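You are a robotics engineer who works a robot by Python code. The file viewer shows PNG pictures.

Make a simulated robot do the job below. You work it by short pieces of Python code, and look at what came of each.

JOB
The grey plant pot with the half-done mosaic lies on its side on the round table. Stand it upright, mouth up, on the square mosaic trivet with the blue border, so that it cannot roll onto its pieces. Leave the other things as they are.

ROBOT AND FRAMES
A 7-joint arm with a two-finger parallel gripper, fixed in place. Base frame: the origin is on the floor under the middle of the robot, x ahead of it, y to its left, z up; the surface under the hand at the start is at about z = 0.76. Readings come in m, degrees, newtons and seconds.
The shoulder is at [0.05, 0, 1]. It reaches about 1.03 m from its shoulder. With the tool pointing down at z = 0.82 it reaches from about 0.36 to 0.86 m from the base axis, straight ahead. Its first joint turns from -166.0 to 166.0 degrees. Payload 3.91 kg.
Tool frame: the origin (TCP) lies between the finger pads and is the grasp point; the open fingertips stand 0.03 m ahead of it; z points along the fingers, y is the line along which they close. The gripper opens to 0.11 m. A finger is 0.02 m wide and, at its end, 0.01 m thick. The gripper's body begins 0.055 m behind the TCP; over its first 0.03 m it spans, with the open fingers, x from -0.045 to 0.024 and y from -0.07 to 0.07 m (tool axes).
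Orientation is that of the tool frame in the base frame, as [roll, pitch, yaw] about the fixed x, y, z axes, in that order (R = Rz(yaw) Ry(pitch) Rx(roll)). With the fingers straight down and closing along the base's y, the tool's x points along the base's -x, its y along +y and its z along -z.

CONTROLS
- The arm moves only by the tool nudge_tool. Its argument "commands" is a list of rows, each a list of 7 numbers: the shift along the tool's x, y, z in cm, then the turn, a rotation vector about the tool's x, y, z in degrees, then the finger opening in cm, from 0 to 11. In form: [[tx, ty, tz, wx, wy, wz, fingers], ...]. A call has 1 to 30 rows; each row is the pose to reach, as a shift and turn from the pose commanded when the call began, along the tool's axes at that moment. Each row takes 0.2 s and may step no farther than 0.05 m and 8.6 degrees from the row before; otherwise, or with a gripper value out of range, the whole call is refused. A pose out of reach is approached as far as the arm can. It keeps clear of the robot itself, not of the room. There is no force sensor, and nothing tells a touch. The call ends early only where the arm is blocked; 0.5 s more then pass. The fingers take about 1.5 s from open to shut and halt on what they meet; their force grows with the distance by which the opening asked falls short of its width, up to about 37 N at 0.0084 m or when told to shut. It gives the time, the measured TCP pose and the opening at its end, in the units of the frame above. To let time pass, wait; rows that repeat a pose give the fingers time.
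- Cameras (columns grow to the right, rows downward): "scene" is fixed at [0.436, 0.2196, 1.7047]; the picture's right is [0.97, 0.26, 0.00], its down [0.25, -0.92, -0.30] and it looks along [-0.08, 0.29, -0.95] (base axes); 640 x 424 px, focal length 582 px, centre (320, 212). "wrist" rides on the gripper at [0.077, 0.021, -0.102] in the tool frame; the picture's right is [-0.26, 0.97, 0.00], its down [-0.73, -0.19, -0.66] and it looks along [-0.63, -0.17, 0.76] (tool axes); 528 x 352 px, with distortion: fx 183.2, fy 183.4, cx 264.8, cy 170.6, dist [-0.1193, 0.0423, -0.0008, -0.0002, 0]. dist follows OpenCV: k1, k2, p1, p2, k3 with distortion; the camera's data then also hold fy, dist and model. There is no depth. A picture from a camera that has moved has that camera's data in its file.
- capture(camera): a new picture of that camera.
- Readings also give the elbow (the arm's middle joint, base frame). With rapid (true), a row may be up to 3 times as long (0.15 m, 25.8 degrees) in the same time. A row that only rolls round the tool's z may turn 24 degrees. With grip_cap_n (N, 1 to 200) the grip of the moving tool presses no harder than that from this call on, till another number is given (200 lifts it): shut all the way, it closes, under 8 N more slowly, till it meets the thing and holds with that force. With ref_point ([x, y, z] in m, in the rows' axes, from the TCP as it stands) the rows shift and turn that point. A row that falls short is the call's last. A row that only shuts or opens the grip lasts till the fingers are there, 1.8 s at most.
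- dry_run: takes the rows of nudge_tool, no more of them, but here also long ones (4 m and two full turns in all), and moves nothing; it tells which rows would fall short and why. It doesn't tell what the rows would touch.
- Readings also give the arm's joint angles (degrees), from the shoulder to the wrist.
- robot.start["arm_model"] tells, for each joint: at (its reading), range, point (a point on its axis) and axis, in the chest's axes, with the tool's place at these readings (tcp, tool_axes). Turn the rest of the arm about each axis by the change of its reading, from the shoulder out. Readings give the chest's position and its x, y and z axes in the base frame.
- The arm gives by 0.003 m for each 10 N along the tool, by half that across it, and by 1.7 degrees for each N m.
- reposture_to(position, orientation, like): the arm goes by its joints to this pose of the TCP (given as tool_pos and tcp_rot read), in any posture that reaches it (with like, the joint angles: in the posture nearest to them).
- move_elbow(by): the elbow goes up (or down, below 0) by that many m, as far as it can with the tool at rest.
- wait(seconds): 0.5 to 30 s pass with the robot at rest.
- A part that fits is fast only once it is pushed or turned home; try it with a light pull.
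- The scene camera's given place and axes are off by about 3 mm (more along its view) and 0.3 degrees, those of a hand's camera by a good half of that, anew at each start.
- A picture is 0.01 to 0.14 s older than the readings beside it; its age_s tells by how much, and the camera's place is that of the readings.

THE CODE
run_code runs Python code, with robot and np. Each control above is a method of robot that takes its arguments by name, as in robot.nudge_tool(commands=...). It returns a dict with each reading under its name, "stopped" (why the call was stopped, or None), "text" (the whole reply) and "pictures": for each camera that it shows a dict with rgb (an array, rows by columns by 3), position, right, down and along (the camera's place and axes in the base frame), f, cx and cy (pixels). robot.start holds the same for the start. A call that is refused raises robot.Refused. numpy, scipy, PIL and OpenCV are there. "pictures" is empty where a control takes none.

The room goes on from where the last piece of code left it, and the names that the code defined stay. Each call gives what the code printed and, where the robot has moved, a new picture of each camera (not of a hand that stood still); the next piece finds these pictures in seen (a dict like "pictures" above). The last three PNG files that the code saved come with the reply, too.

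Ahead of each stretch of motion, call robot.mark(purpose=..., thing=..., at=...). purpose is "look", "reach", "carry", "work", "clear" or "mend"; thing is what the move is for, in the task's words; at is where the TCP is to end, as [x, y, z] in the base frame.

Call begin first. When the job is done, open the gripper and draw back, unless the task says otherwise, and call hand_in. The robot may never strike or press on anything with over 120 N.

Request:
begin()

```text
The code runs in /workdir/runs/start0.
t: 0.0
tool_pos: [0.1346, 0.5314, 1.0528]
tcp_rot: [-180.0, 0.0, 180.0]
opening: 0.1101
joint angles: [-79.6, 16.7, 1.6, 98.3, -0.5, 65.0, 81.4]
elbow: [0.0778, 0.1579, 1.3913]
chest position: [0.0006, 0.0005, 0.9993]
chest axes: [[1.0, 0.0, 0.0], [0.0, 1.0, -0.0001], [0.0, 0.0001, 1.0]]
at 0 s; pictures: scene, wrist
```

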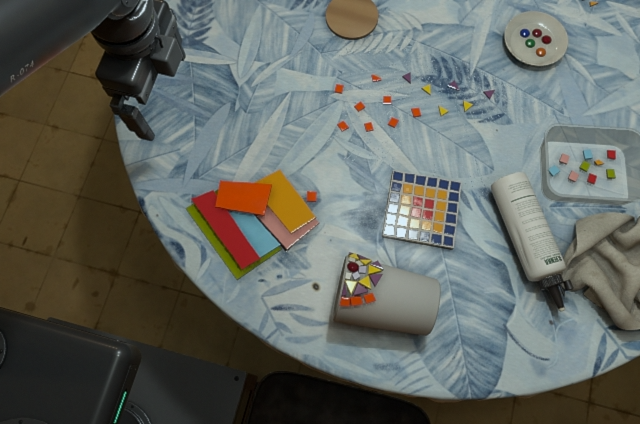

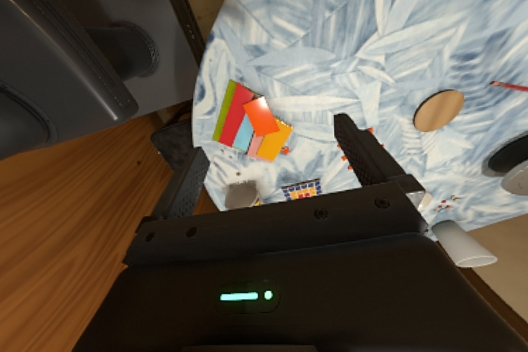

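```python
from PIL import Image
import cv2, json
s=robot.start
print(s.keys())
print(s['text'])
for k,v in s.items():
    if k not in('pictures','text'): print(k,v)
for c,p in s['pictures'].items():
    print(c,{k:v for k,v in p.items() if k!='rgb'})
sc=s['pictures']['scene']['rgb']; wr=s['pictures']['wrist']['rgb']
def crop(img,x0,y0,x1,y1,k,name):
    Image.fromarray(img[y0:y1,x0:x1]).resize(((x1-x0)*k,(y1-y0)*k),Image.BICUBIC).save(name)
crop(sc,310,150,490,360,5,'a.png')
crop(wr,200,150,340,230,7,'b.png')
crop(sc,0,0,640,424,2,'c.png')
```

```text
dict_keys(['stopped', 'text', 't', 'tool_pos', 'tcp_rot', 'opening', 'joint angles', 'elbow', 'chest position', 'chest axes', 'pictures', 'arm_model'])
t: 0.0
tool_pos: [0.1346, 0.5314, 1.0528]
tcp_rot: [-180.0, 0.0, 180.0]
opening: 0.1101
joint angles: [-79.6, 16.7, 1.6, 98.3, -0.5, 65.0, 81.4]
elbow: [0.0778, 0.1579, 1.3913]
chest position: [0.0006, 0.0005, 0.9993]
chest axes: [[1.0, 0.0, 0.0], [0.0, 1.0, -0.0001], [0.0, 0.0001, 1.0]]
stopped None
t 0.0
tool_pos [0.1346, 0.5314, 1.0528]
tcp_rot [-180.0, 0.0, 180.0]
opening 0.1101
joint angles [-79.6, 16.7, 1.6, 98.3, -0.5, 65.0, 81.4]
elbow [0.0778, 0.1579, 1.3913]
chest position [0.0006, 0.0005, 0.9993]
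chest axes [[1.0, 0.0, 0.0], [0.0, 1.0, -0.0001], [0.0, 0.0001, 1.0]]
arm_model {'at': [-79.57, 16.69, 1.64, 98.3, -0.52, 65.02, 81.36], 'range': [[-164.0, 164.0], [-84.0, 118.0], [-147.0, 147.0], [2.0, 147.0], [-164.0, 164.0], [-115.0, 115.0], [-172.0, 172.0]], 'point': [[0.05, -0.0001, -0.1798], [0.05, -0.0001, 0.0002], [0.0565, 0.0355, 0.1209], [0.0775, 0.156, 0.3912], [0.0978, 0.2872, 0.373], [0.1349, 0.5309, 0.2582], [0.1349, 0.531, 0.1882]], 'axis': [[0.0, 0.0001, -1.0], [-0.9835, 0.181, 0.0], [0.0519, 0.2824, 0.9579], [-0.988, 0.154, 0.0082], [0.1361, 0.8962, -0.4223], [-0.9887, 0.1502, 0.0], [0.0, 0.0001, -1.0]], 'slides': [False, False, False, False, False, False, False], 'tcp': [0.1349, 0.531, 0.0532], 'tool_axes': [[-1.0, 0.0, 0.0], [0.0, 1.0, 0.0001], [0.0, 0.0001, -1.0]]}
scene {'position': array([0.436 , 0.2196, 1.7047]), 'right': array([0.9657, 0.2595, 0.    ]), 'down': array([ 0.2477, -0.9219, -0.298 ]), 'along': array([-0.0773,  0.2878, -0.9546]), 'f': 582.5, 'cx': 320.0, 'cy': 212.0, 'age_s': 0.025}
wrist {'position': array([0.0578, 0.5521, 1.1555]), 'right': array([ 0.2586,  0.966 , -0.001 ]), 'down': array([ 0.7302, -0.1948,  0.6549]), 'along': array([ 0.6324, -0.1701, -0.7557]), 'f': 183.2, 'cx': 264.8, 'cy': 170.6, 'fy': 183.4, 'dist': array([-0.1193,  0.0423, -0.0008, -0.0002,  0.    ]), 'model': 'radial', 'age_s': 0.026}
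at 0 s; pictures: a.png, b.png, c.png
```

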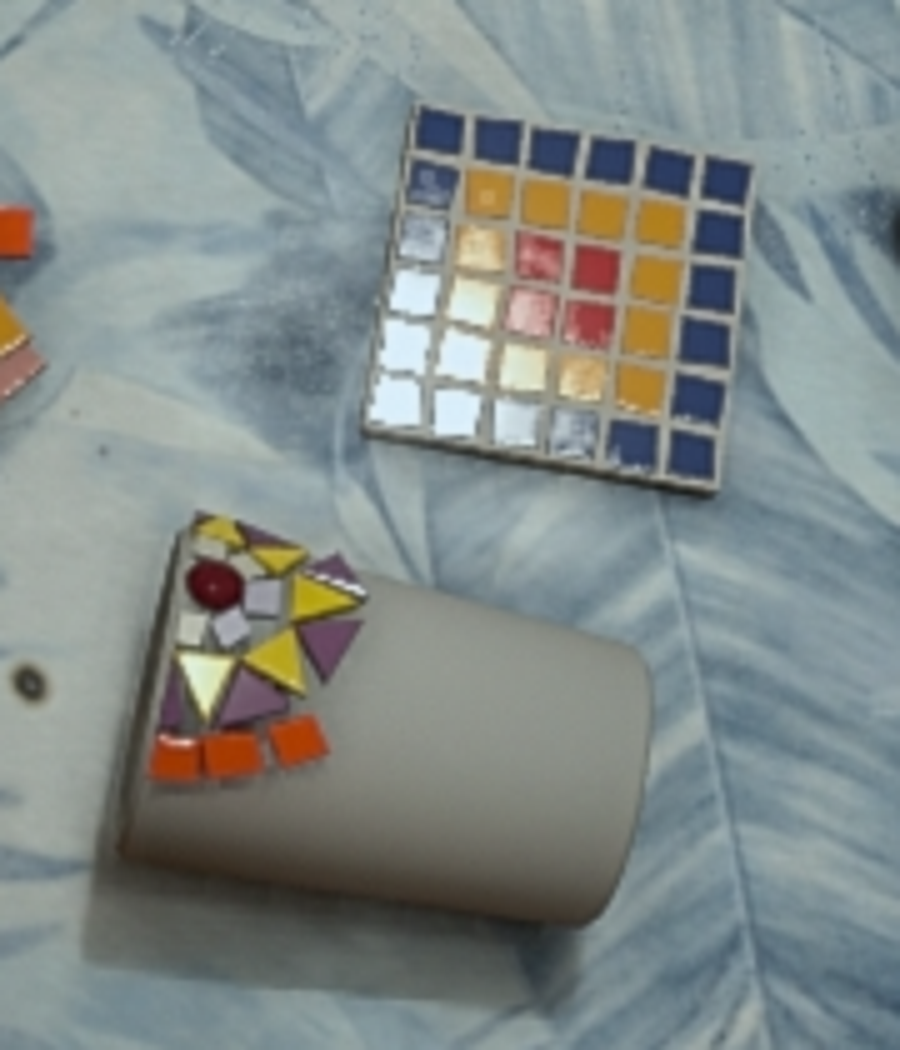

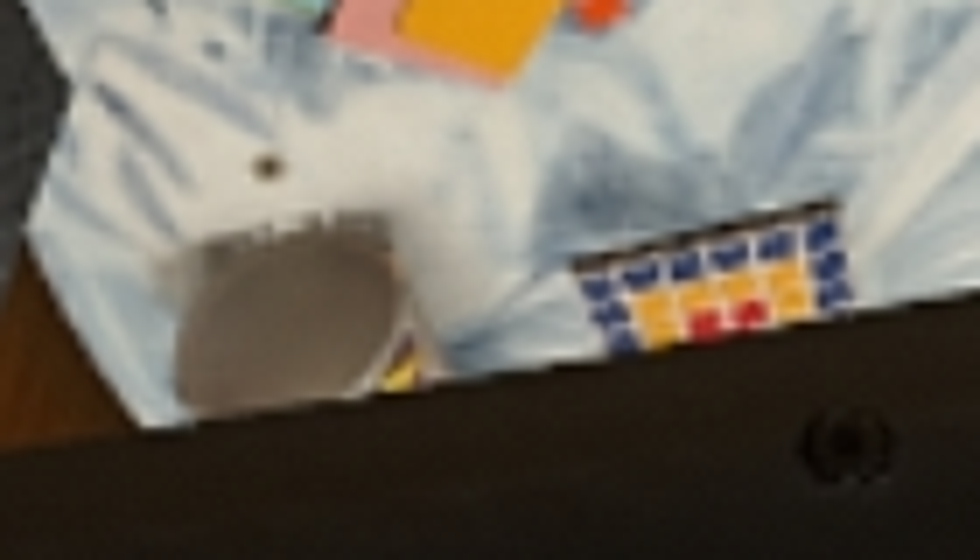

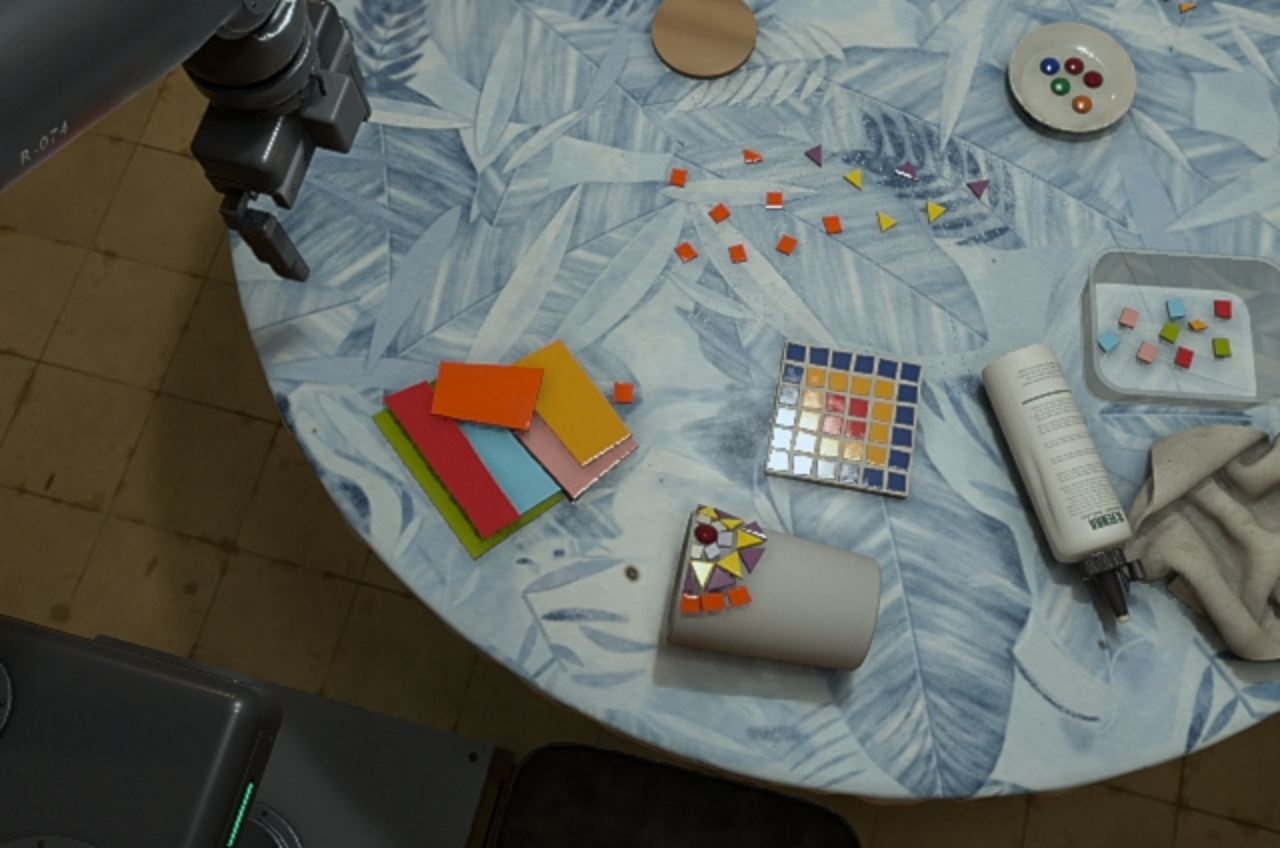

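```python
from scipy.spatial.transform import Rotation as Rot
from scipy.optimize import least_squares
S=s['pictures']['scene']; W=s['pictures']['wrist']
def ray(c,u,v):
    if 'dist' in c:
        K=np.array([[c['f'],0,c['cx']],[0,c['fy'],c['cy']],[0,0,1]])
        x,y=cv2.undistortPointsIter(np.array([[[u,v]]],float),K,np.array(c['dist']),None,None,(3,100,1e-9))[0,0]
    else: x,y=(u-c['cx'])/c['f'],(v-c['cy'])/c['f']
    d=c['along']+x*c['right']+y*c['down']; return d/np.linalg.norm(d)
def onz(c,u,v,z):
    d=ray(c,u,v); return c['position']+d*(z-c['position'][2])/d[2]
def proj(c,P):
    P=np.atleast_2d(P)-c['position']
    x=P@c['right']/(P@c['along']); y=P@c['down']/(P@c['along'])
    if 'dist' in c:
        k1,k2,p1,p2,k3=c['dist']; r2=x*x+y*y; g=1+k1*r2+k2*r2*r2
        x,y=x*g+2*p1*x*y+p2*(r2+2*x*x), y*g+p1*(r2+2*y*y)+2*p2*x*y
        return np.c_[c['cx']+c['f']*x,c['cy']+c['fy']*y]
    return np.c_[c['cx']+c['f']*x,c['cy']+c['f']*y]
def tri(obs):
    A=np.zeros((3,3));b=np.zeros(3)
    for c,u,v in obs:
        d=ray(c,u,v);M=np.eye(3)-np.outer(d,d);A+=M;b+=M@c['position']
    P=np.linalg.solve(A,b)
    return P,[np.round(proj(c,P)[0]-[u,v],2) for c,u,v in obs]
a=lambda x,y:(310+x/5-.5,150+y/5-.5)
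b=lambda x,y:(200+x/7-.5,150+y/7-.5)
print('spot',tri([(S,*a(30,683)),(W,*b(268,166))]))
print('triv near-left',tri([(S,*a(363,428)),(W,*b(575,272))]))
print('triv far-left',tri([(S,*a(415,103)),(W,*b(838,210))]))
print('orange',tri([(S,311.3,196),(W,*b(603,5))]))
for z in (0.76,0.77):
    T=np.array([onz(S,*a(*p),z) for p in [(363,428),(415,103),(755,160),(718,487)]])
    print(T.round(4),T.mean(0),np.linalg.norm(T-np.roll(T,1,0),axis=1))
for p in [(120,855),(185,525),(640,650),(590,922)]: print(onz(S,*a(*p),0.81))
crop(sc,325,240,450,345,8,'a.png')
crop(wr,0,0,528,352,3,'b.png')
crop(wr,215,170,275,220,16,'c.png')
```

```text
spot (array([0.38486372, 0.3813579 , 0.75188127]), [array([0.01, 0.01]), array([0., 0.])])
triv near-left (array([0.47130786, 0.49364948, 0.76076134]), [array([ 0.61, -0.81]), array([-0.52, -0.15])])
triv far-left (array([0.46160167, 0.61083837, 0.76294369]), [array([ 0.34, -0.62]), array([-0.4, -0.1])])
orange (array([0.33777156, 0.53198384, 0.75422762]), [array([ 0.7 , -0.86]), array([-0.69, -0.2 ])])
[[0.4707 0.4922 0.76  ]
 [0.4614 0.6108 0.76  ]
 [0.5795 0.6207 0.76  ]
 [0.5897 0.5031 0.76  ]] [0.52531919 0.55671036 0.76      ] [0.11950493 0.11891404 0.11855203 0.1179923 ]
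[[0.4703 0.4894 0.77  ]
 [0.4611 0.6066 0.77  ]
 [0.578  0.6164 0.77  ]
 [0.5881 0.5001 0.77  ]] [0.52437371 0.55314192 0.77      ] [0.11823993 0.11765529 0.11729711 0.11674331]
[0.42822238 0.32774574 0.81      ]
[0.42198459 0.43251384 0.81      ]
[0.56824349 0.43064127 0.81      ]
[0.57039081 0.34520061 0.81      ]
at 0 s; pictures: a.png, b.png, c.png
```

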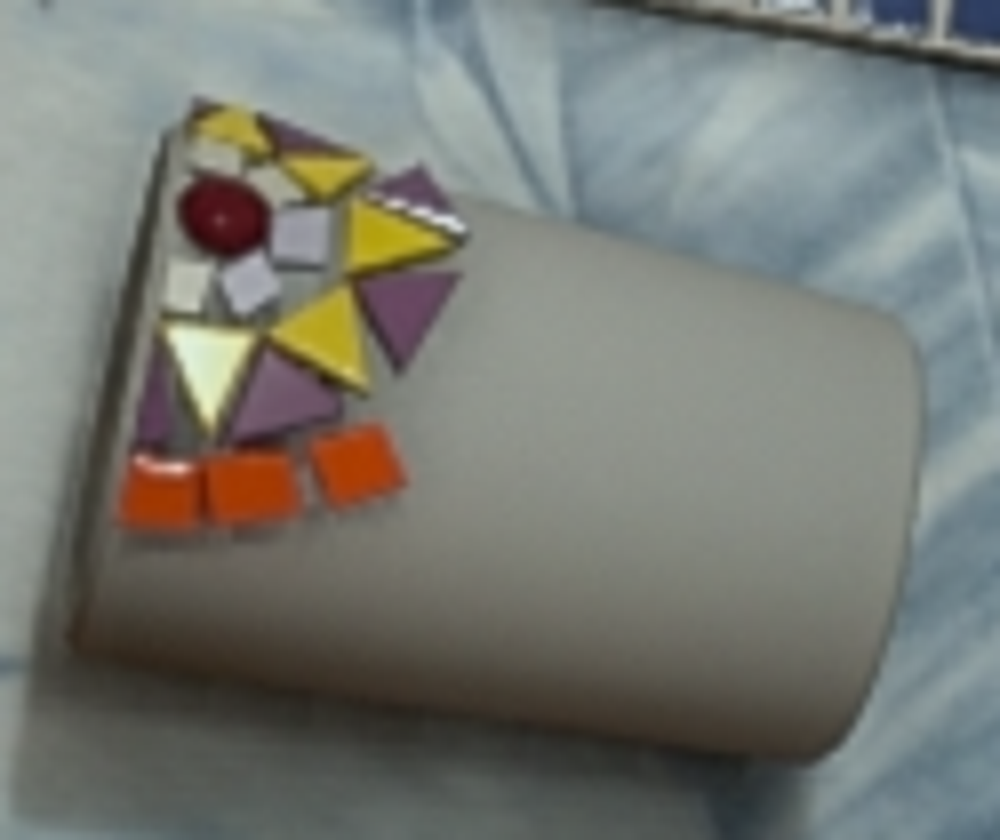

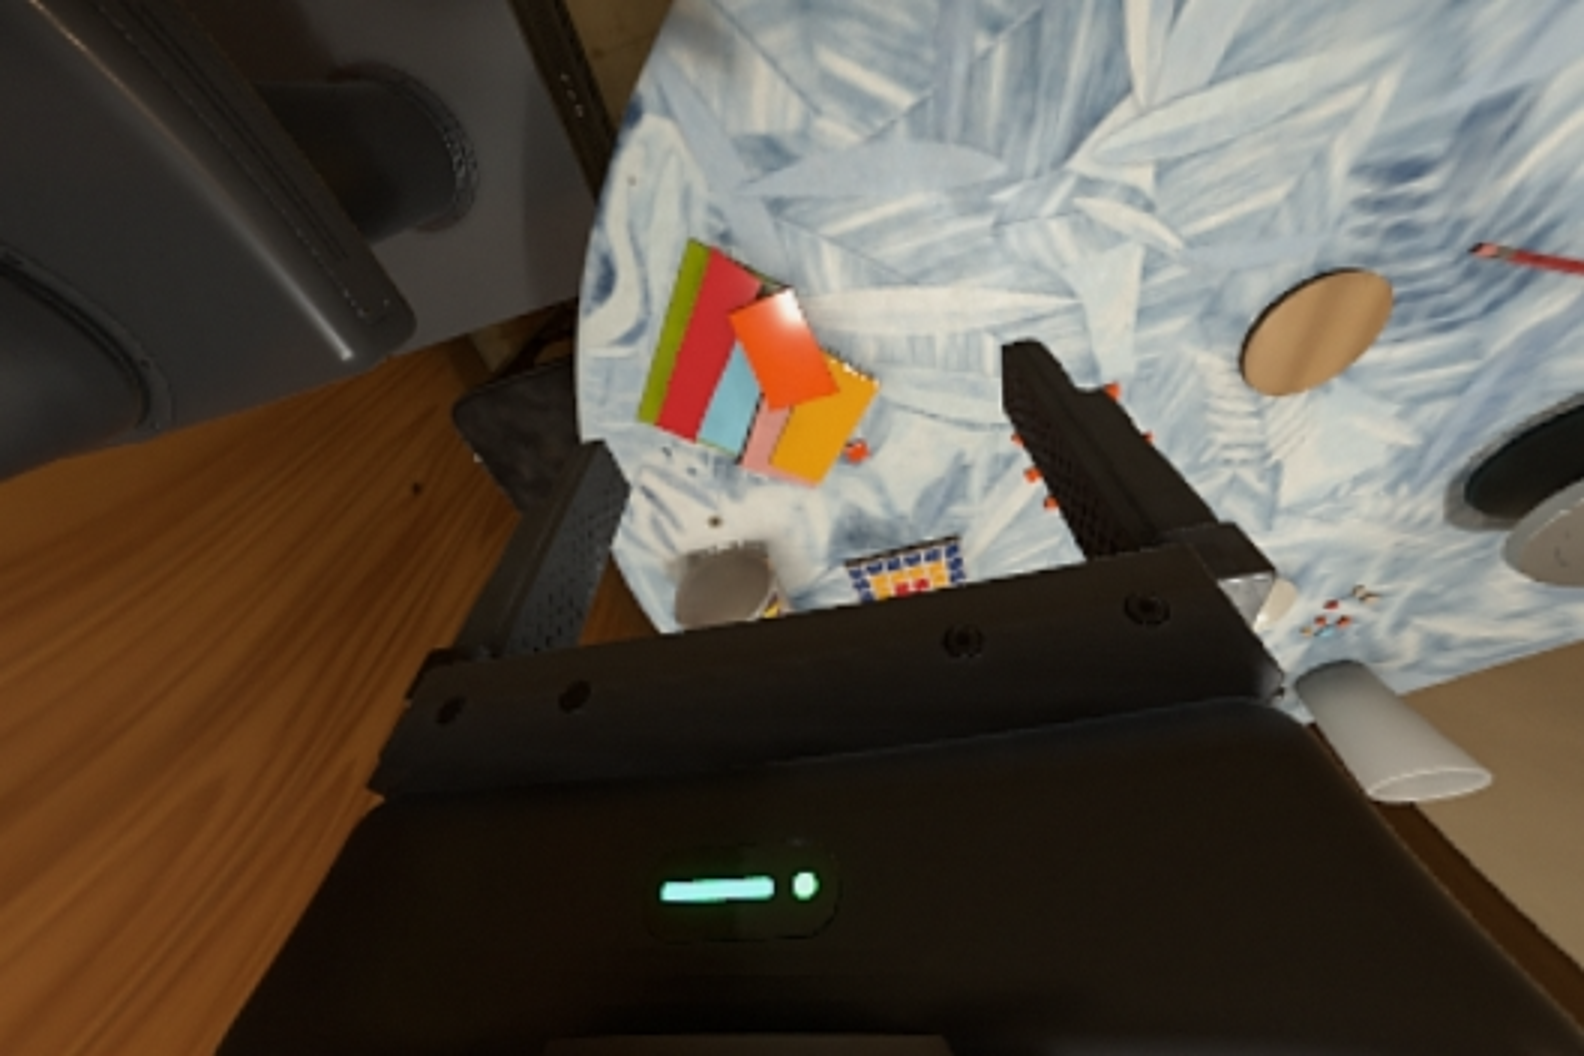

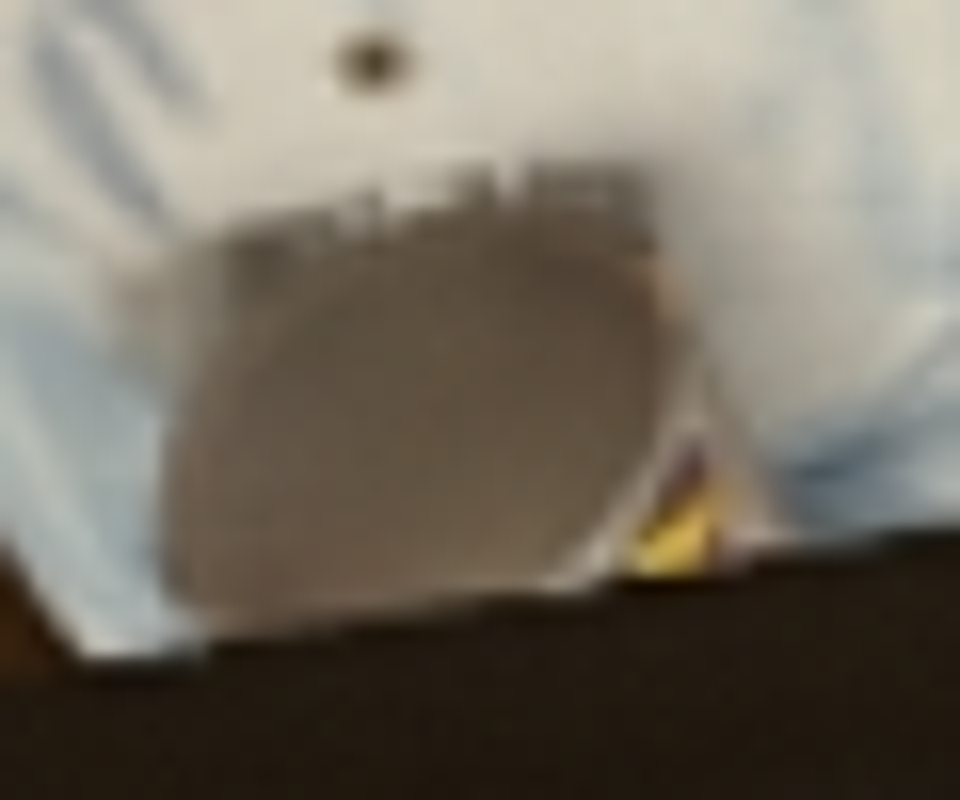

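```python
from PIL import ImageDraw
def overlay(c,box,k,curves,name,gain=1):
    x0,y0,x1,y1=box
    im=np.clip(255*(c['rgb'][y0:y1,x0:x1]/255.)**(1/gain),0,255).astype(np.uint8)
    im=Image.fromarray(im).resize(((x1-x0)*k,(y1-y0)*k),Image.BICUBIC); d=ImageDraw.Draw(im)
    for P,col in curves:
        q=(proj(c,P)+.5-[x0,y0])*k
        if len(q)==1: d.ellipse([q[0,0]-3,q[0,1]-3,q[0,0]+3,q[0,1]+3],outline=col)
        else: d.line([tuple(p) for p in q],fill=col,width=1)
    im.save(name)
def circ(c,ax,r,n=90):
    ax=ax/np.linalg.norm(ax); u=np.cross(ax,[0.01,0.02,1.]) ; u/=np.linalg.norm(u); v=np.cross(ax,u)
    t=np.linspace(0,2*np.pi,n+1)[:,None]; return c+r*(np.cos(t)*u+np.sin(t)*v)
ZT=0.753
def potgeom(p,zt=None):
    zt=ZT if zt is None else zt
    mx,my,az,L,r1,r0=p; h=np.arctan((r1-r0)/L)
    ax=np.array([np.cos(az)*np.cos(h),np.sin(az)*np.cos(h),-np.sin(h)])
    M=np.array([mx,my,zt+r1*np.cos(h)]); return M,M+L*ax,ax
a8=lambda x,y:(325+x/8-.5,240+y/8-.5)
c16=lambda x,y:(215+x/16-.5,170+y/16-.5)
sil=[a8(*p) for p in [(500,207),(600,235),(700,263),(800,291),(870,311),(921,380),(919,480),(900,600),(868,700),(800,765),(700,752),(500,722),(300,690),(120,657),(70,630),(88,480),(122,300),(160,150)]]
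rimw=[c16(*p) for p in [(162,520),(185,400),(250,310),(350,250),(480,225),(600,235),(680,300)]]
def res(p):
    M,B,ax=potgeom(p)
    pts=proj(S,np.r_[circ(M,ax,p[4]),circ(B,ax,p[5])]).astype(np.float32)
    H=cv2.convexHull(pts)
    r=[cv2.pointPolygonTest(H,tuple(map(float,q)),True) for q in sil]
    Hw=cv2.convexHull(proj(W,circ(M,ax,p[4])).astype(np.float32))
    r+=[0.3*cv2.pointPolygonTest(Hw,tuple(map(float,q)),True) for q in rimw]
    return np.array(r)
f=least_squares(res,[0.425,0.38,0.05,0.145,0.052,0.043],diff_step=1e-3,x_scale=[.01,.01,.05,.01,.01,.01])
pp=f.x;print(pp,np.degrees(pp[2]),f.fun.round(2))
M,B,ax=potgeom(pp);print(M,B,ax)
cur=[(circ(M,ax,pp[4]),'lime'),(circ(B,ax,pp[5]),'lime')]
overlay(S,(325,240,450,345),8,cur,'a.png')
overlay(W,(215,170,275,220),14,cur,'b.png')
def pose(r): return np.array(r['tool_pos']),Rot.from_euler('xyz',r['tcp_rot'],degrees=True).as_matrix()
p0,R0=pose(s)
tp=lambda P:p0+np.atleast_2d(P)@R0.T
rect=lambda x0,x1,y0,y1,z:np.array([[x0,y0,z],[x1,y0,z],[x1,y1,z],[x0,y1,z],[x0,y0,z]])
overlay(S,(40,0,220,160),6,[(tp(rect(-.045,.024,-.07,.07,-.055)),'lime'),(tp(rect(-.045,.024,-.07,.07,-.085)),'yellow'),(tp([[0,0,.03],[0,0,-.205]]),'red'),(tp([0.077,.021,-.102]),'cyan'),(tp([[0,0,-.135],[-.05,0,-.135]]),'cyan'),(tp([-.075,0,-.135]),'cyan'),(tp([[0,-.055,.03],[0,-.055,-.055]]),'red')],'c.png',gain=1.8)
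```

```text
[0.42448022 0.37983667 0.060684   0.14633612 0.05228979 0.04413154] 3.4769370736126324 [-0.21 -0.11 -0.01  0.09  0.21  0.25 -0.03 -0.23  0.02  0.12 -0.18 -0.31
 -0.18  0.45  0.58 -0.04 -0.37 -0.35  0.26  0.14  0.09  0.29  0.57  0.33
 -0.11]
[0.42448022 0.37983667 0.80520872] [0.57032051 0.38869773 0.79706312] [ 0.99661172  0.06055273 -0.05566366]
at 0 s; pictures: a.png, b.png, c.png
```

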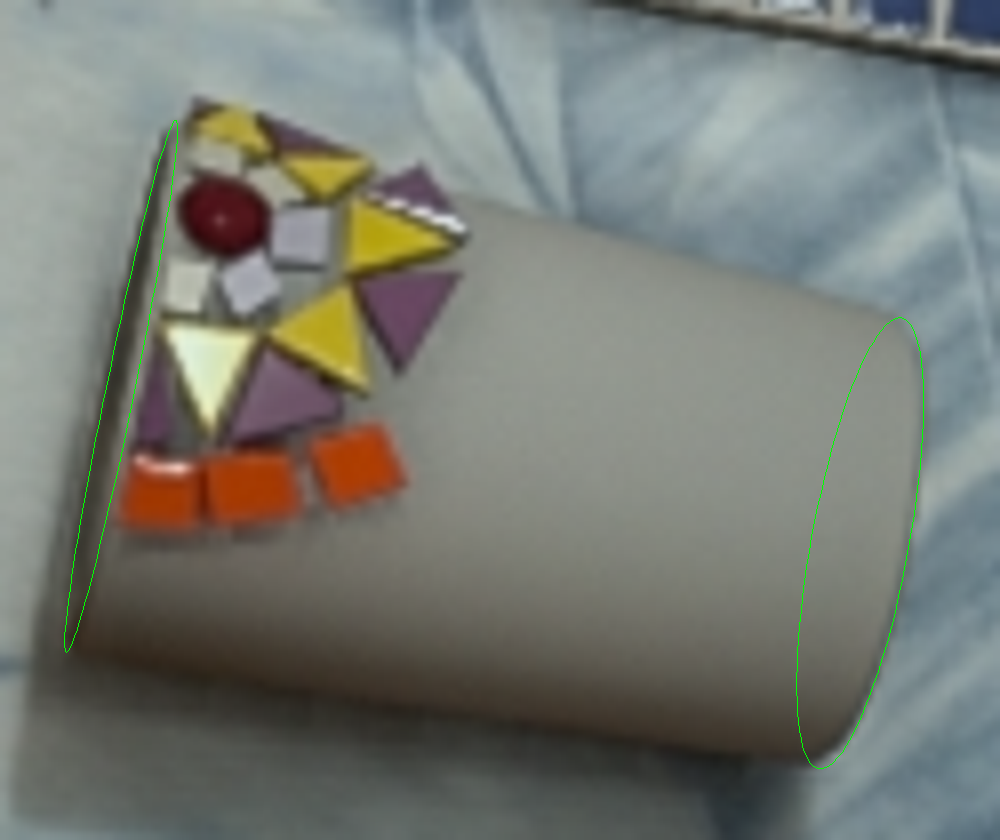

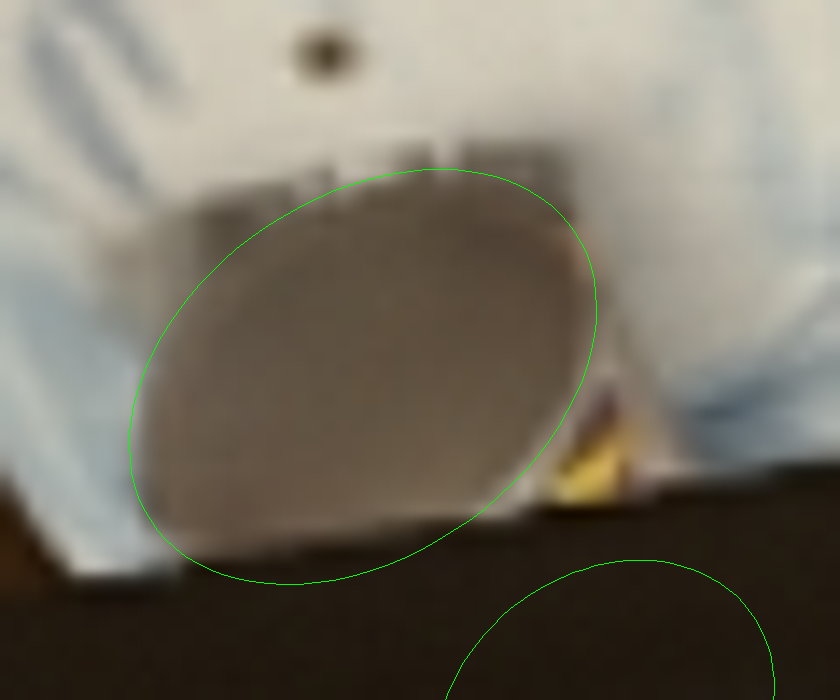

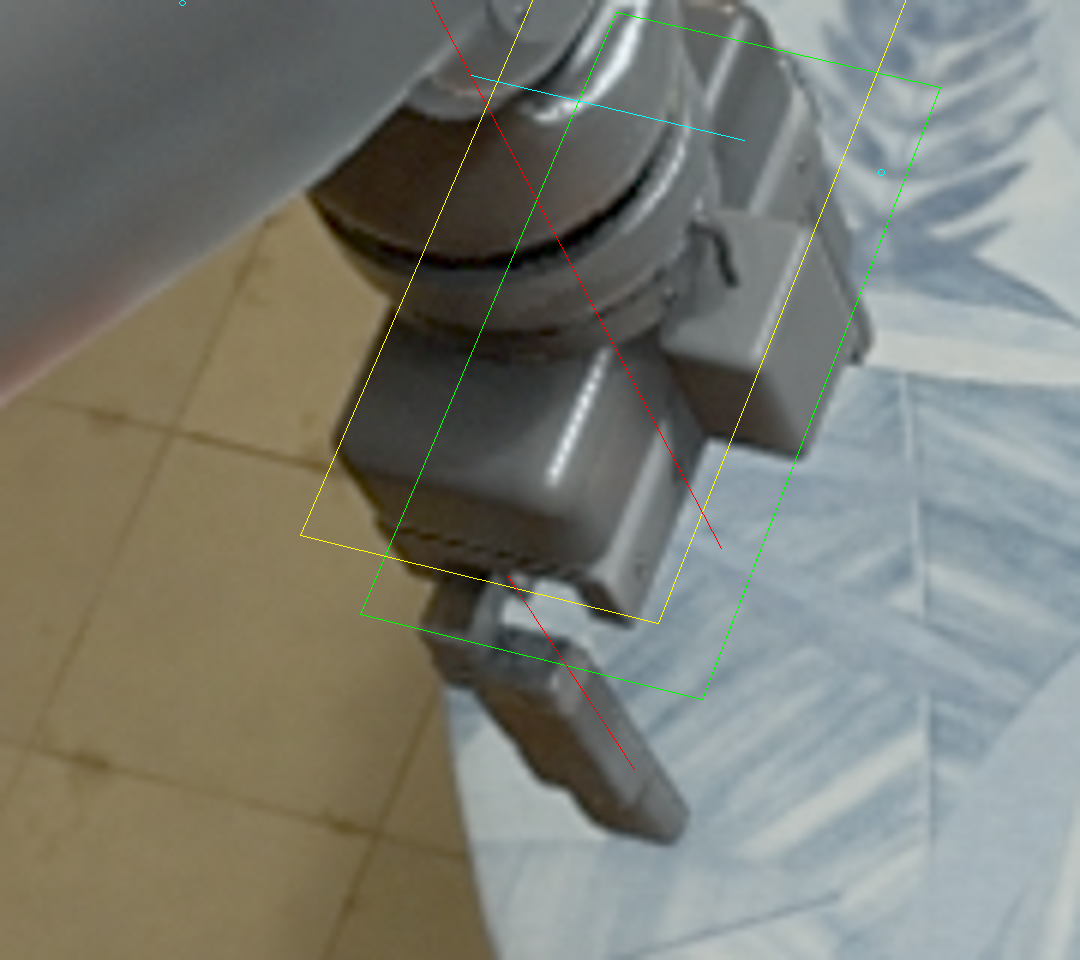

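```python
am=s['arm_model']; CH=np.array(s['chest position'])
AX=np.array(am['axis']);PT=np.array(am['point']);Q0=np.array(am['at']);RG=np.array(am['range'])
def fk(q):
    R=np.eye(3);t=np.zeros(3);axs=[];pts=[]
    for i in range(7):
        axs.append(R@AX[i]);pts.append(R@PT[i]+t+CH)
        Ri=Rot.from_rotvec(AX[i]/np.linalg.norm(AX[i])*np.radians(q[i]-Q0[i])).as_matrix()
        t=t+R@(PT[i]-Ri@PT[i]);R=R@Ri
    return R@np.array(am['tcp'])+t+CH,R@np.array(am['tool_axes']).T,np.array(axs),np.array(pts)
def ik(q,p,R):
    q=np.array(q,float)
    for _ in range(30):
        pc,Rc,axs,pts=fk(q);e=np.r_[p-pc,Rot.from_matrix(R@Rc.T).as_rotvec()]
        if np.linalg.norm(e)<1e-5:break
        J=np.r_[np.cross(axs,pc-pts).T,axs.T]
        q+=np.degrees(J.T@np.linalg.solve(J@J.T+1e-5*np.eye(6),e))
    return q
def conehit(c,u,v,extra=0):
    d=ray(c,u,v)
    for t in np.arange(0.02,1.2,0.0003):
        P=c['position']+t*d; l=(P-M)@ax; rv=P-M-l*ax
        if -0.01<l<pp[3] and np.linalg.norm(rv)<pp[4]+(pp[5]-pp[4])*l/pp[3]+extra: return round(l,4),round(np.degrees(np.arctan2(rv[1],rv[2])),1)
for p in [(468,232),(458,272),(420,165),(405,480),(225,215),(400,375)]: print(p,conehit(S,*a8(*p),0.005))
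# rail edge seen from wrist camera, in tool frame
for uv in [(600/3,640/3),(900/3,598/3)]:
    d=R0.T@ray(W,*uv); c=R0.T@(W['position']-p0)
    print([ (c+d*(x-c[0])/d[0]).round(4) for x in (0.024,0.018,0.012)])
def graspframe(M,ax,l=0.081,th=15,back=0.012):
    y=np.cross([0,0,1.],ax);y/=np.linalg.norm(y); dn=np.cross(y,ax); 
    if dn[2]>0: dn=-dn
    z=dn*np.cos(np.radians(th))+ax*np.sin(np.radians(th)); R=np.c_[np.cross(y,z),y,z]
    return M+l*ax-back*z,R
pg,Rg=graspframe(M,ax);print(pg,Rg.round(3))
def interp(pa,Ra,pb,Rb,n):
    w=Rot.from_matrix(Rb@Ra.T).as_rotvec()
    return [(pa+(pb-pa)*t,Rot.from_rotvec(w*t).as_matrix()@Ra) for t in np.linspace(0,1,n+1)[1:]]
q=Q0
for p,R in interp(p0,R0,pg,Rg,20): q=ik(q,p,R)
qg=q;print('grasp',qg.round(0))
TC=np.array([0.525,0.556,0.762])
def finalframe(phi,th=15):
    h=np.array([np.cos(np.radians(phi)),np.sin(np.radians(phi)),0])
    z=h*np.cos(np.radians(th))-np.array([0,0,np.sin(np.radians(th))]); y=np.cross(h,[0,0,1.]); return np.c_[np.cross(y,z),y,z]
for phi in (50,70,90,105,120,140):
    Rf=finalframe(phi); pf=TC+[0,0,pp[3]-0.081]-0.012*Rf[:,2]
    q=qg;qs=[]
    for p,R in interp(pg+[0,0,.06],Rg,pf+[0,0,.04],Rf,30): q=ik(q,p,R);qs.append(q)
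    qs=np.array(qs)
    print(phi,'rot',np.degrees(np.linalg.norm(Rot.from_matrix(Rf@Rg.T).as_rotvec())).round(0),q.round(0),'travel',np.abs(np.diff(qs,axis=0)).sum(0).round(0),'min j6',qs[:,5].min().round(),'wrist',fk(q)[3][5].round(3),'elbow',fk(q)[3][3].round(3),Rf[:,0].round(2))
```

```text
(468, 232) (np.float64(0.0563), np.float64(39.9))
(458, 272) (np.float64(0.055), np.float64(28.0))
(420, 165) (np.float64(0.0473), np.float64(65.9))
(405, 480) (np.float64(0.0515), np.float64(-16.5))
(225, 215) (np.float64(0.0103), np.float64(27.6))
(400, 375) (np.float64(0.047), np.float64(3.1))
[array([ 0.024 , -0.0212, -0.0583]), array([ 0.018 , -0.0259, -0.0533]), array([ 0.012 , -0.0307, -0.0482])]
[array([ 0.024 ,  0.0198, -0.0595]), array([ 0.018 ,  0.0197, -0.0546]), array([ 0.012 ,  0.0196, -0.0497])]
[0.50275448 0.38459251 0.81244599] [[-0.977 -0.061  0.204]
 [-0.059  0.998  0.012]
 [-0.205  0.    -0.979]]
grasp [-49.  38.  -7. 105.  -7.  28.  45.]
50 rot 147.0 [  6. 104.  90. 112.   8. -59.  75.] travel [ 64.  72.  95.  11. 102.  93.  50.] min j6 -59.0 wrist [0.39  0.395 0.924] elbow [0.46  0.001 0.899] [0.17 0.2  0.97]
70 rot 133.0 [ 11. 112.  97. 108.  30. -36.  42.] travel [ 63.  79. 102.  10. 127.  72.  64.] min j6 -36.0 wrist [0.453 0.359 0.924] elbow [ 0.443 -0.036  0.849] [0.09 0.24 0.97]
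90 rot 120.0 [-3. 62. 47. 99. 97. 28. 18.] travel [ 43.  29.  52.  12. 100.  18.  27.] min j6 28.0 wrist [0.525 0.346 0.924] elbow [0.431 0.047 1.175] [0.   0.26 0.97]
105 rot 112.0 [-11.  59.  34.  89.  74.  46.  41.] travel [35. 27. 39. 16. 77. 18.  9.] min j6 36.0 wrist [0.579 0.354 0.924] elbow [0.418 0.094 1.185] [-0.07  0.25  0.97]
120 rot 104.0 [-17.  63.  27.  76.  61.  63.  51.] travel [29. 30. 32. 26. 65. 28. 14.] min j6 37.0 wrist [0.63  0.374 0.924] elbow [0.418 0.13  1.162] [-0.13  0.22  0.97]
140 rot 95.0 [-24.  71.  23.  54.  49.  86.  59.] travel [22. 38. 27. 48. 53. 49. 24.] min j6 37.0 wrist [0.686 0.421 0.924] elbow [0.42  0.178 1.101] [-0.2   0.17  0.97]
at 0 s; pictures: none, as the robot has not moved
```

```python
cmd=[p0.copy(),R0.copy()]
def rows_for(poses,grip):
    pc,Rc=cmd; out=[]
    g=np.broadcast_to(grip,len(poses))
    for (p,R),gi in zip(poses,g):
        out.append([*map(float,100*Rc.T@(p-pc)),*map(float,np.degrees(Rot.from_matrix(Rc.T@R).as_rotvec())),float(gi)])
    return out
def steps(poses):
    P=[tuple(cmd)]+list(poses)
    return max(np.linalg.norm(b[0]-a[0]) for a,b in zip(P,P[1:])),max(np.degrees(Rot.from_matrix(b[1]@a[1].T).magnitude()) for a,b in zip(P,P[1:]))
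def go(poses,grip,**kw):
    global last
    last=robot.nudge_tool(commands=rows_for(poses,grip),**kw)
    if last['stopped'] is None: cmd[0],cmd[1]=poses[-1][0].copy(),poses[-1][1].copy()
    print(last['text']); p,R=pose(last)
    print('err',(p-poses[-1][0]).round(4),np.degrees(Rot.from_matrix(R@poses[-1][1].T).as_rotvec()).round(2),last['stopped'])
    return last
def ease(n,a=0.25):
    t=(np.arange(n)+.5)/n; v=np.minimum(1,np.minimum(t,1-t)/a); return np.cumsum(v)/v.sum()
def bez(C,ts):
    from math import comb
    C=np.array(C);n=len(C)-1;u=np.linspace(0,1,400)[:,None]
    P=sum(comb(n,i)*u**i*(1-u)**(n-i)*C[i] for i in range(n+1))
    L=np.r_[0,np.cumsum(np.linalg.norm(np.diff(P,axis=0),axis=1))];L/=L[-1]
    return np.array([np.interp(ts,L,P[:,k]) for k in range(3)]).T
def slerp(Ra,Rb,t): return Rot.from_rotvec(Rot.from_matrix(Rb@Ra.T).as_rotvec()*t).as_matrix()@Ra
pre=pg-0.095*Rg[:,2]
ts=ease(15)
P=bez([p0,pg-0.21*Rg[:,2],pre],ts)
path=[(p,slerp(R0,Rg,min(1,t/0.9))) for p,t in zip(P,ts)]
print(pre,steps(path))
d=robot.dry_run(commands=rows_for(path,11));print(d['text'])
```

```text
[0.48334844 0.38341342 0.90543532] (np.float64(0.037853052031169884), np.float64(1.2138597893367515))
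every row is in reach
at 0 s; pictures: scene, wrist
```

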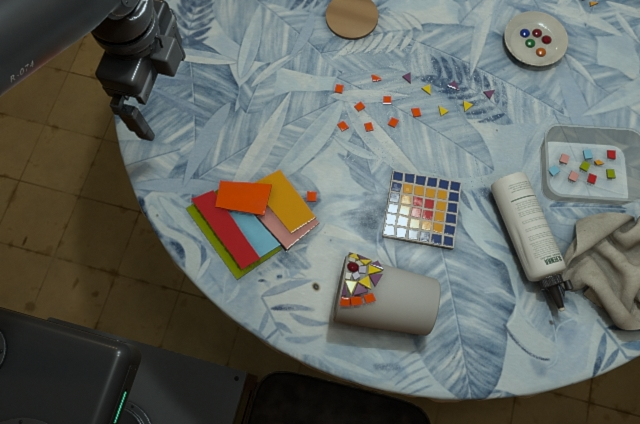

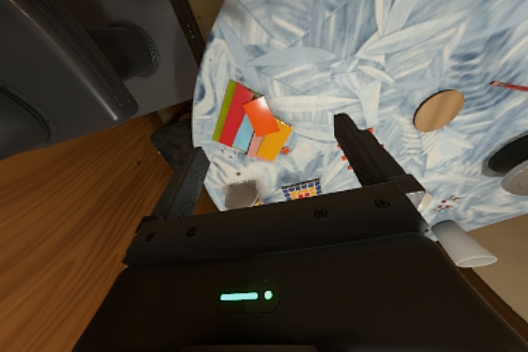

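```python
robot.mark(purpose="reach",thing="grey plant pot",at=[float(x) for x in pg])
r1=go(path,11)
```

```text
t: 3.4
tool_pos: [0.4842, 0.3832, 0.9066]
tcp_rot: [-179.8, 12.0, -176.6]
opening: 0.1101
joint angles: [-52.3, 27.9, -10.1, 106.0, -5.0, 37.6, 44.1]
elbow: [0.1983, 0.1833, 1.3526]
joints allow a turn about the tool's z of: [180.0, -260.0]
chest position: [0.0006, 0.0005, 0.9993]
chest axes: [[1.0, 0.0, -0.0001], [0.0, 1.0, 0.0], [0.0001, 0.0, 1.0]]
err [ 0.0009 -0.0002  0.0012] [-0.18 -0.2  -0.12] None
at 3 s; pictures: scene, wrist
```

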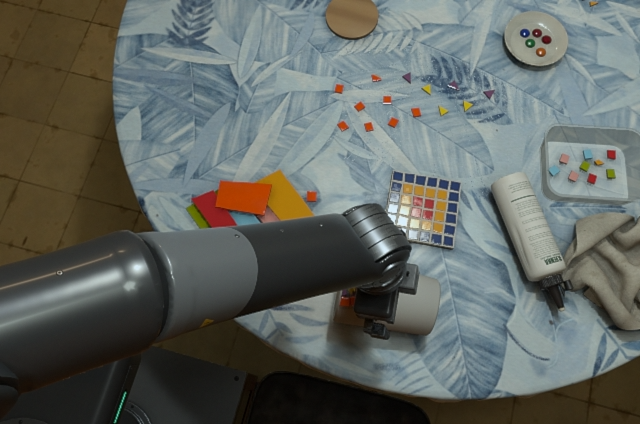

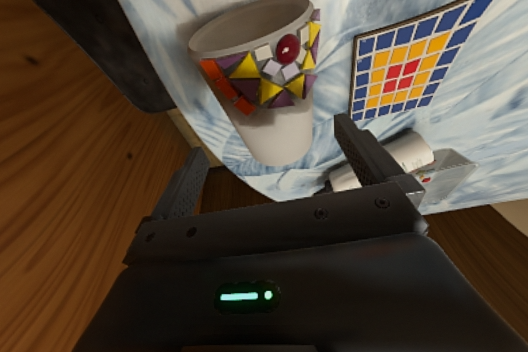

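```python
W1=seen['wrist'];S1=seen['scene']
print({k:v for k,v in W1.items() if k!='rgb'})
T=np.array([onz(S,*a(*p),0.762) for p in [(363,428),(415,103),(755,160),(718,487),(363,428)]])
def dense(P,n=20): return np.concatenate([np.linspace(u,v,n) for u,v in zip(P,P[1:])])
cur=[(circ(M,ax,pp[4]),'lime'),(circ(B,ax,pp[5]),'lime'),(dense(T),'lime')]
overlay(W1,(170,0,350,180),6,cur,'a.png')
overlay(W1,(170,0,350,180),6,[],'b.png')
overlay(W1,(335,0,505,135),7,cur,'c.png')
```

```text
{'position': array([0.384 , 0.3992, 0.991 ]), 'right': array([0.194 , 0.9797, 0.0505]), 'down': array([ 0.5886, -0.1574,  0.7929]), 'along': array([ 0.7848, -0.1241, -0.6072]), 'f': 183.2, 'cx': 264.8, 'cy': 170.6, 'fy': 183.4, 'dist': array([-0.1193,  0.0423, -0.0008, -0.0002,  0.    ]), 'model': 'radial', 'age_s': 0.027}
at 3 s; pictures: a.png, b.png, c.png
```

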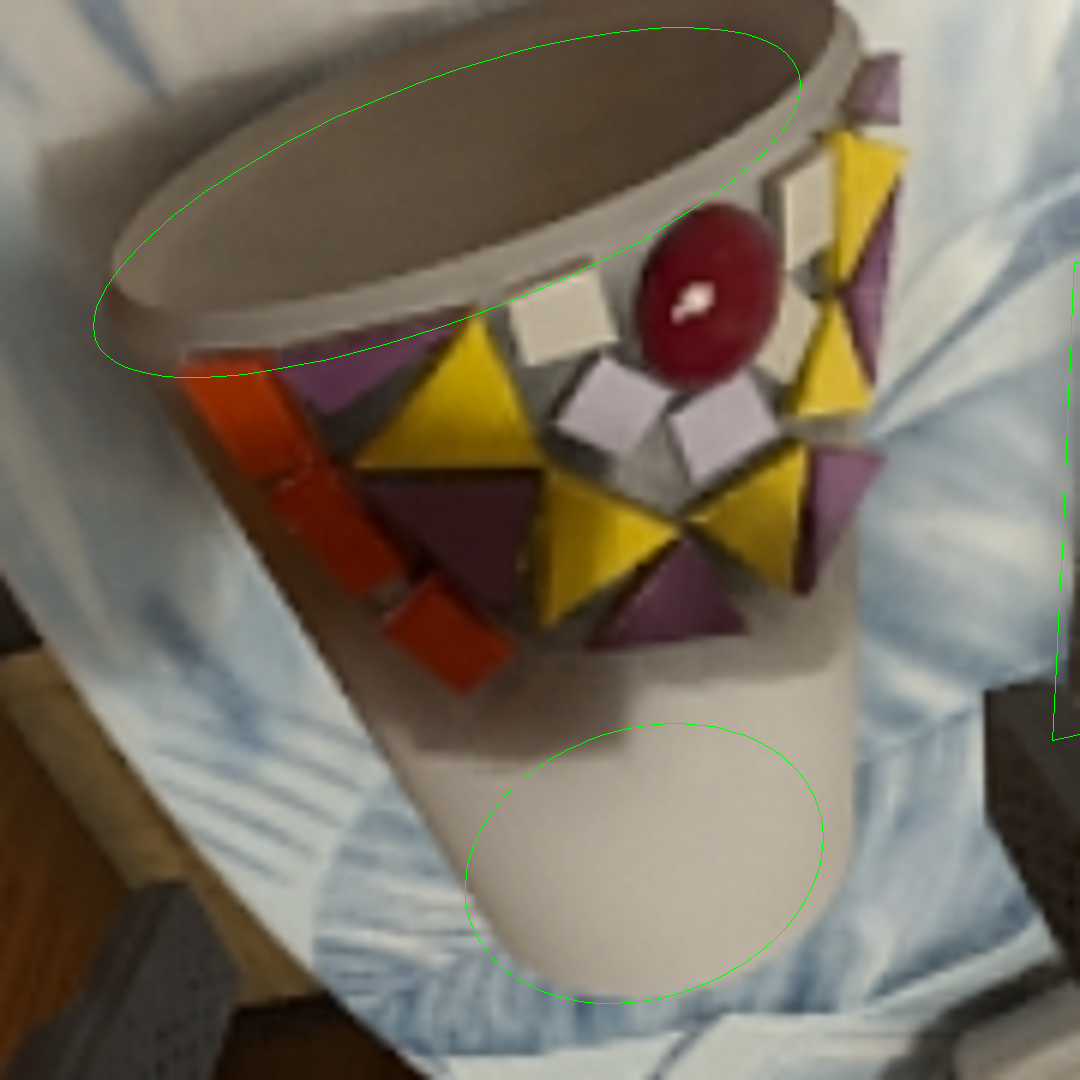

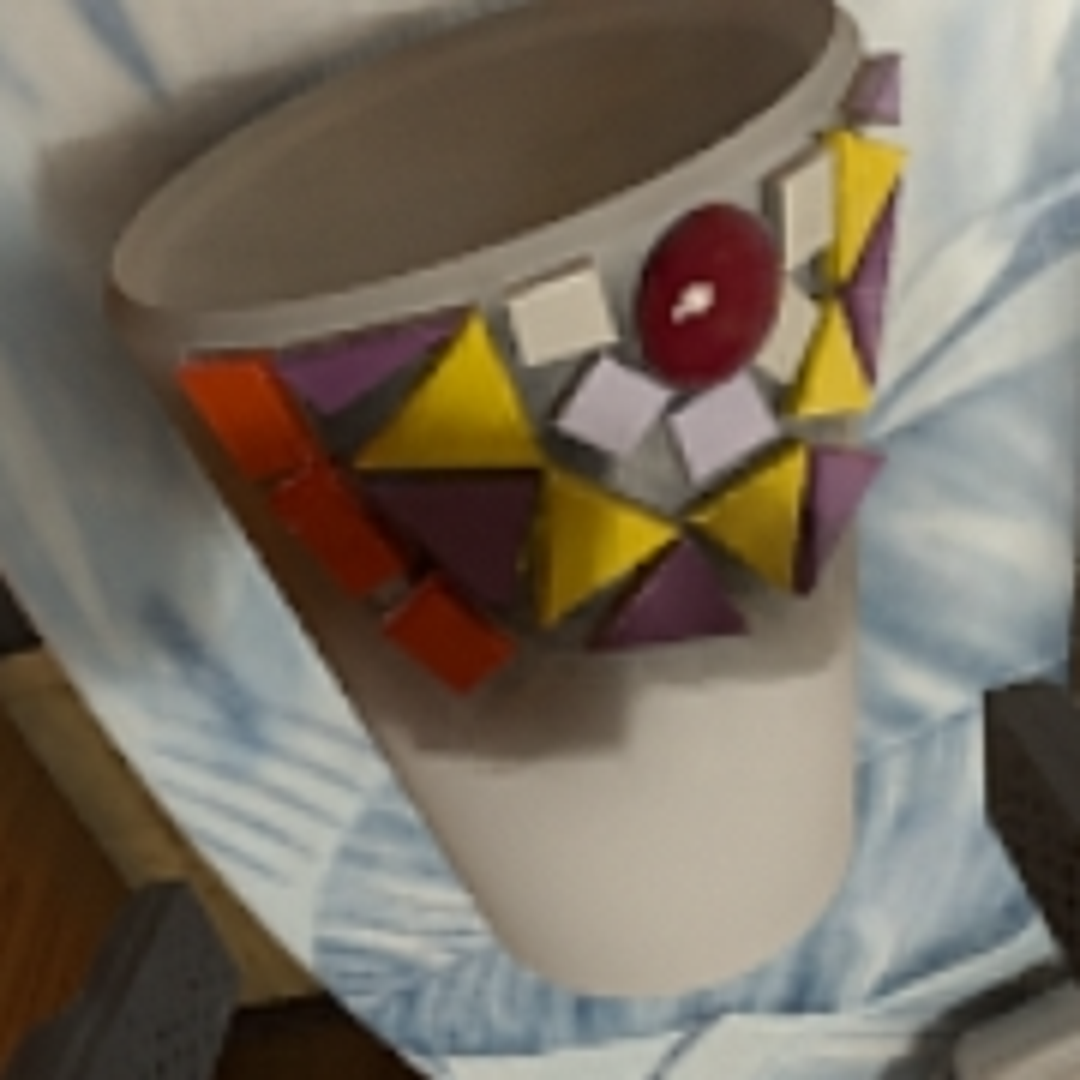

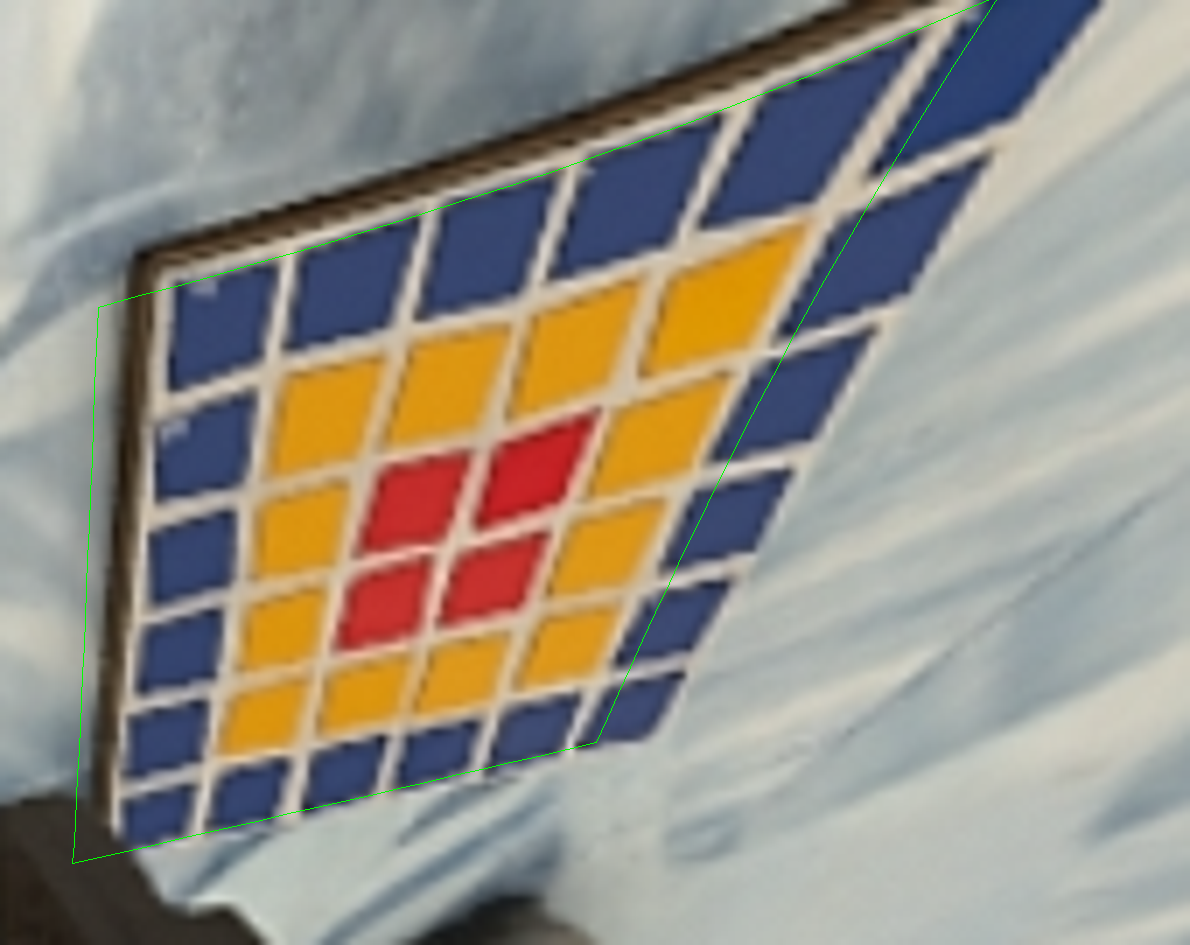

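```python
def ortho(c,z,x0=0.1,x1=0.8,y0=0.2,y1=0.9,res=0.001):
    xs=np.arange(x0,x1,res);ys=np.arange(y1,y0,-res);X,Y=np.meshgrid(xs,ys)
    P=np.c_[X.ravel(),Y.ravel(),np.full(X.size,z)]
    q=proj(c,P).astype(np.float32)
    d=P-c['position'];bad=(d@c['along'])/np.linalg.norm(d,axis=1)<0.45
    q[bad]=-10
    return cv2.remap(c['rgb'],q[:,0].reshape(X.shape),q[:,1].reshape(X.shape),cv2.INTER_CUBIC)
Z=0.757
oS=ortho(S,Z);oS1=ortho(S1,Z);o0=ortho(W,Z);o1=ortho(W1,Z)
Image.fromarray(np.r_[np.c_[oS.transpose(0,2,1),oS1.transpose(0,2,1)].transpose(0,2,1),np.c_[o0.transpose(0,2,1),o1.transpose(0,2,1)].transpose(0,2,1)]).save('a.png')
```

```text
at 3 s; pictures: a.png
```

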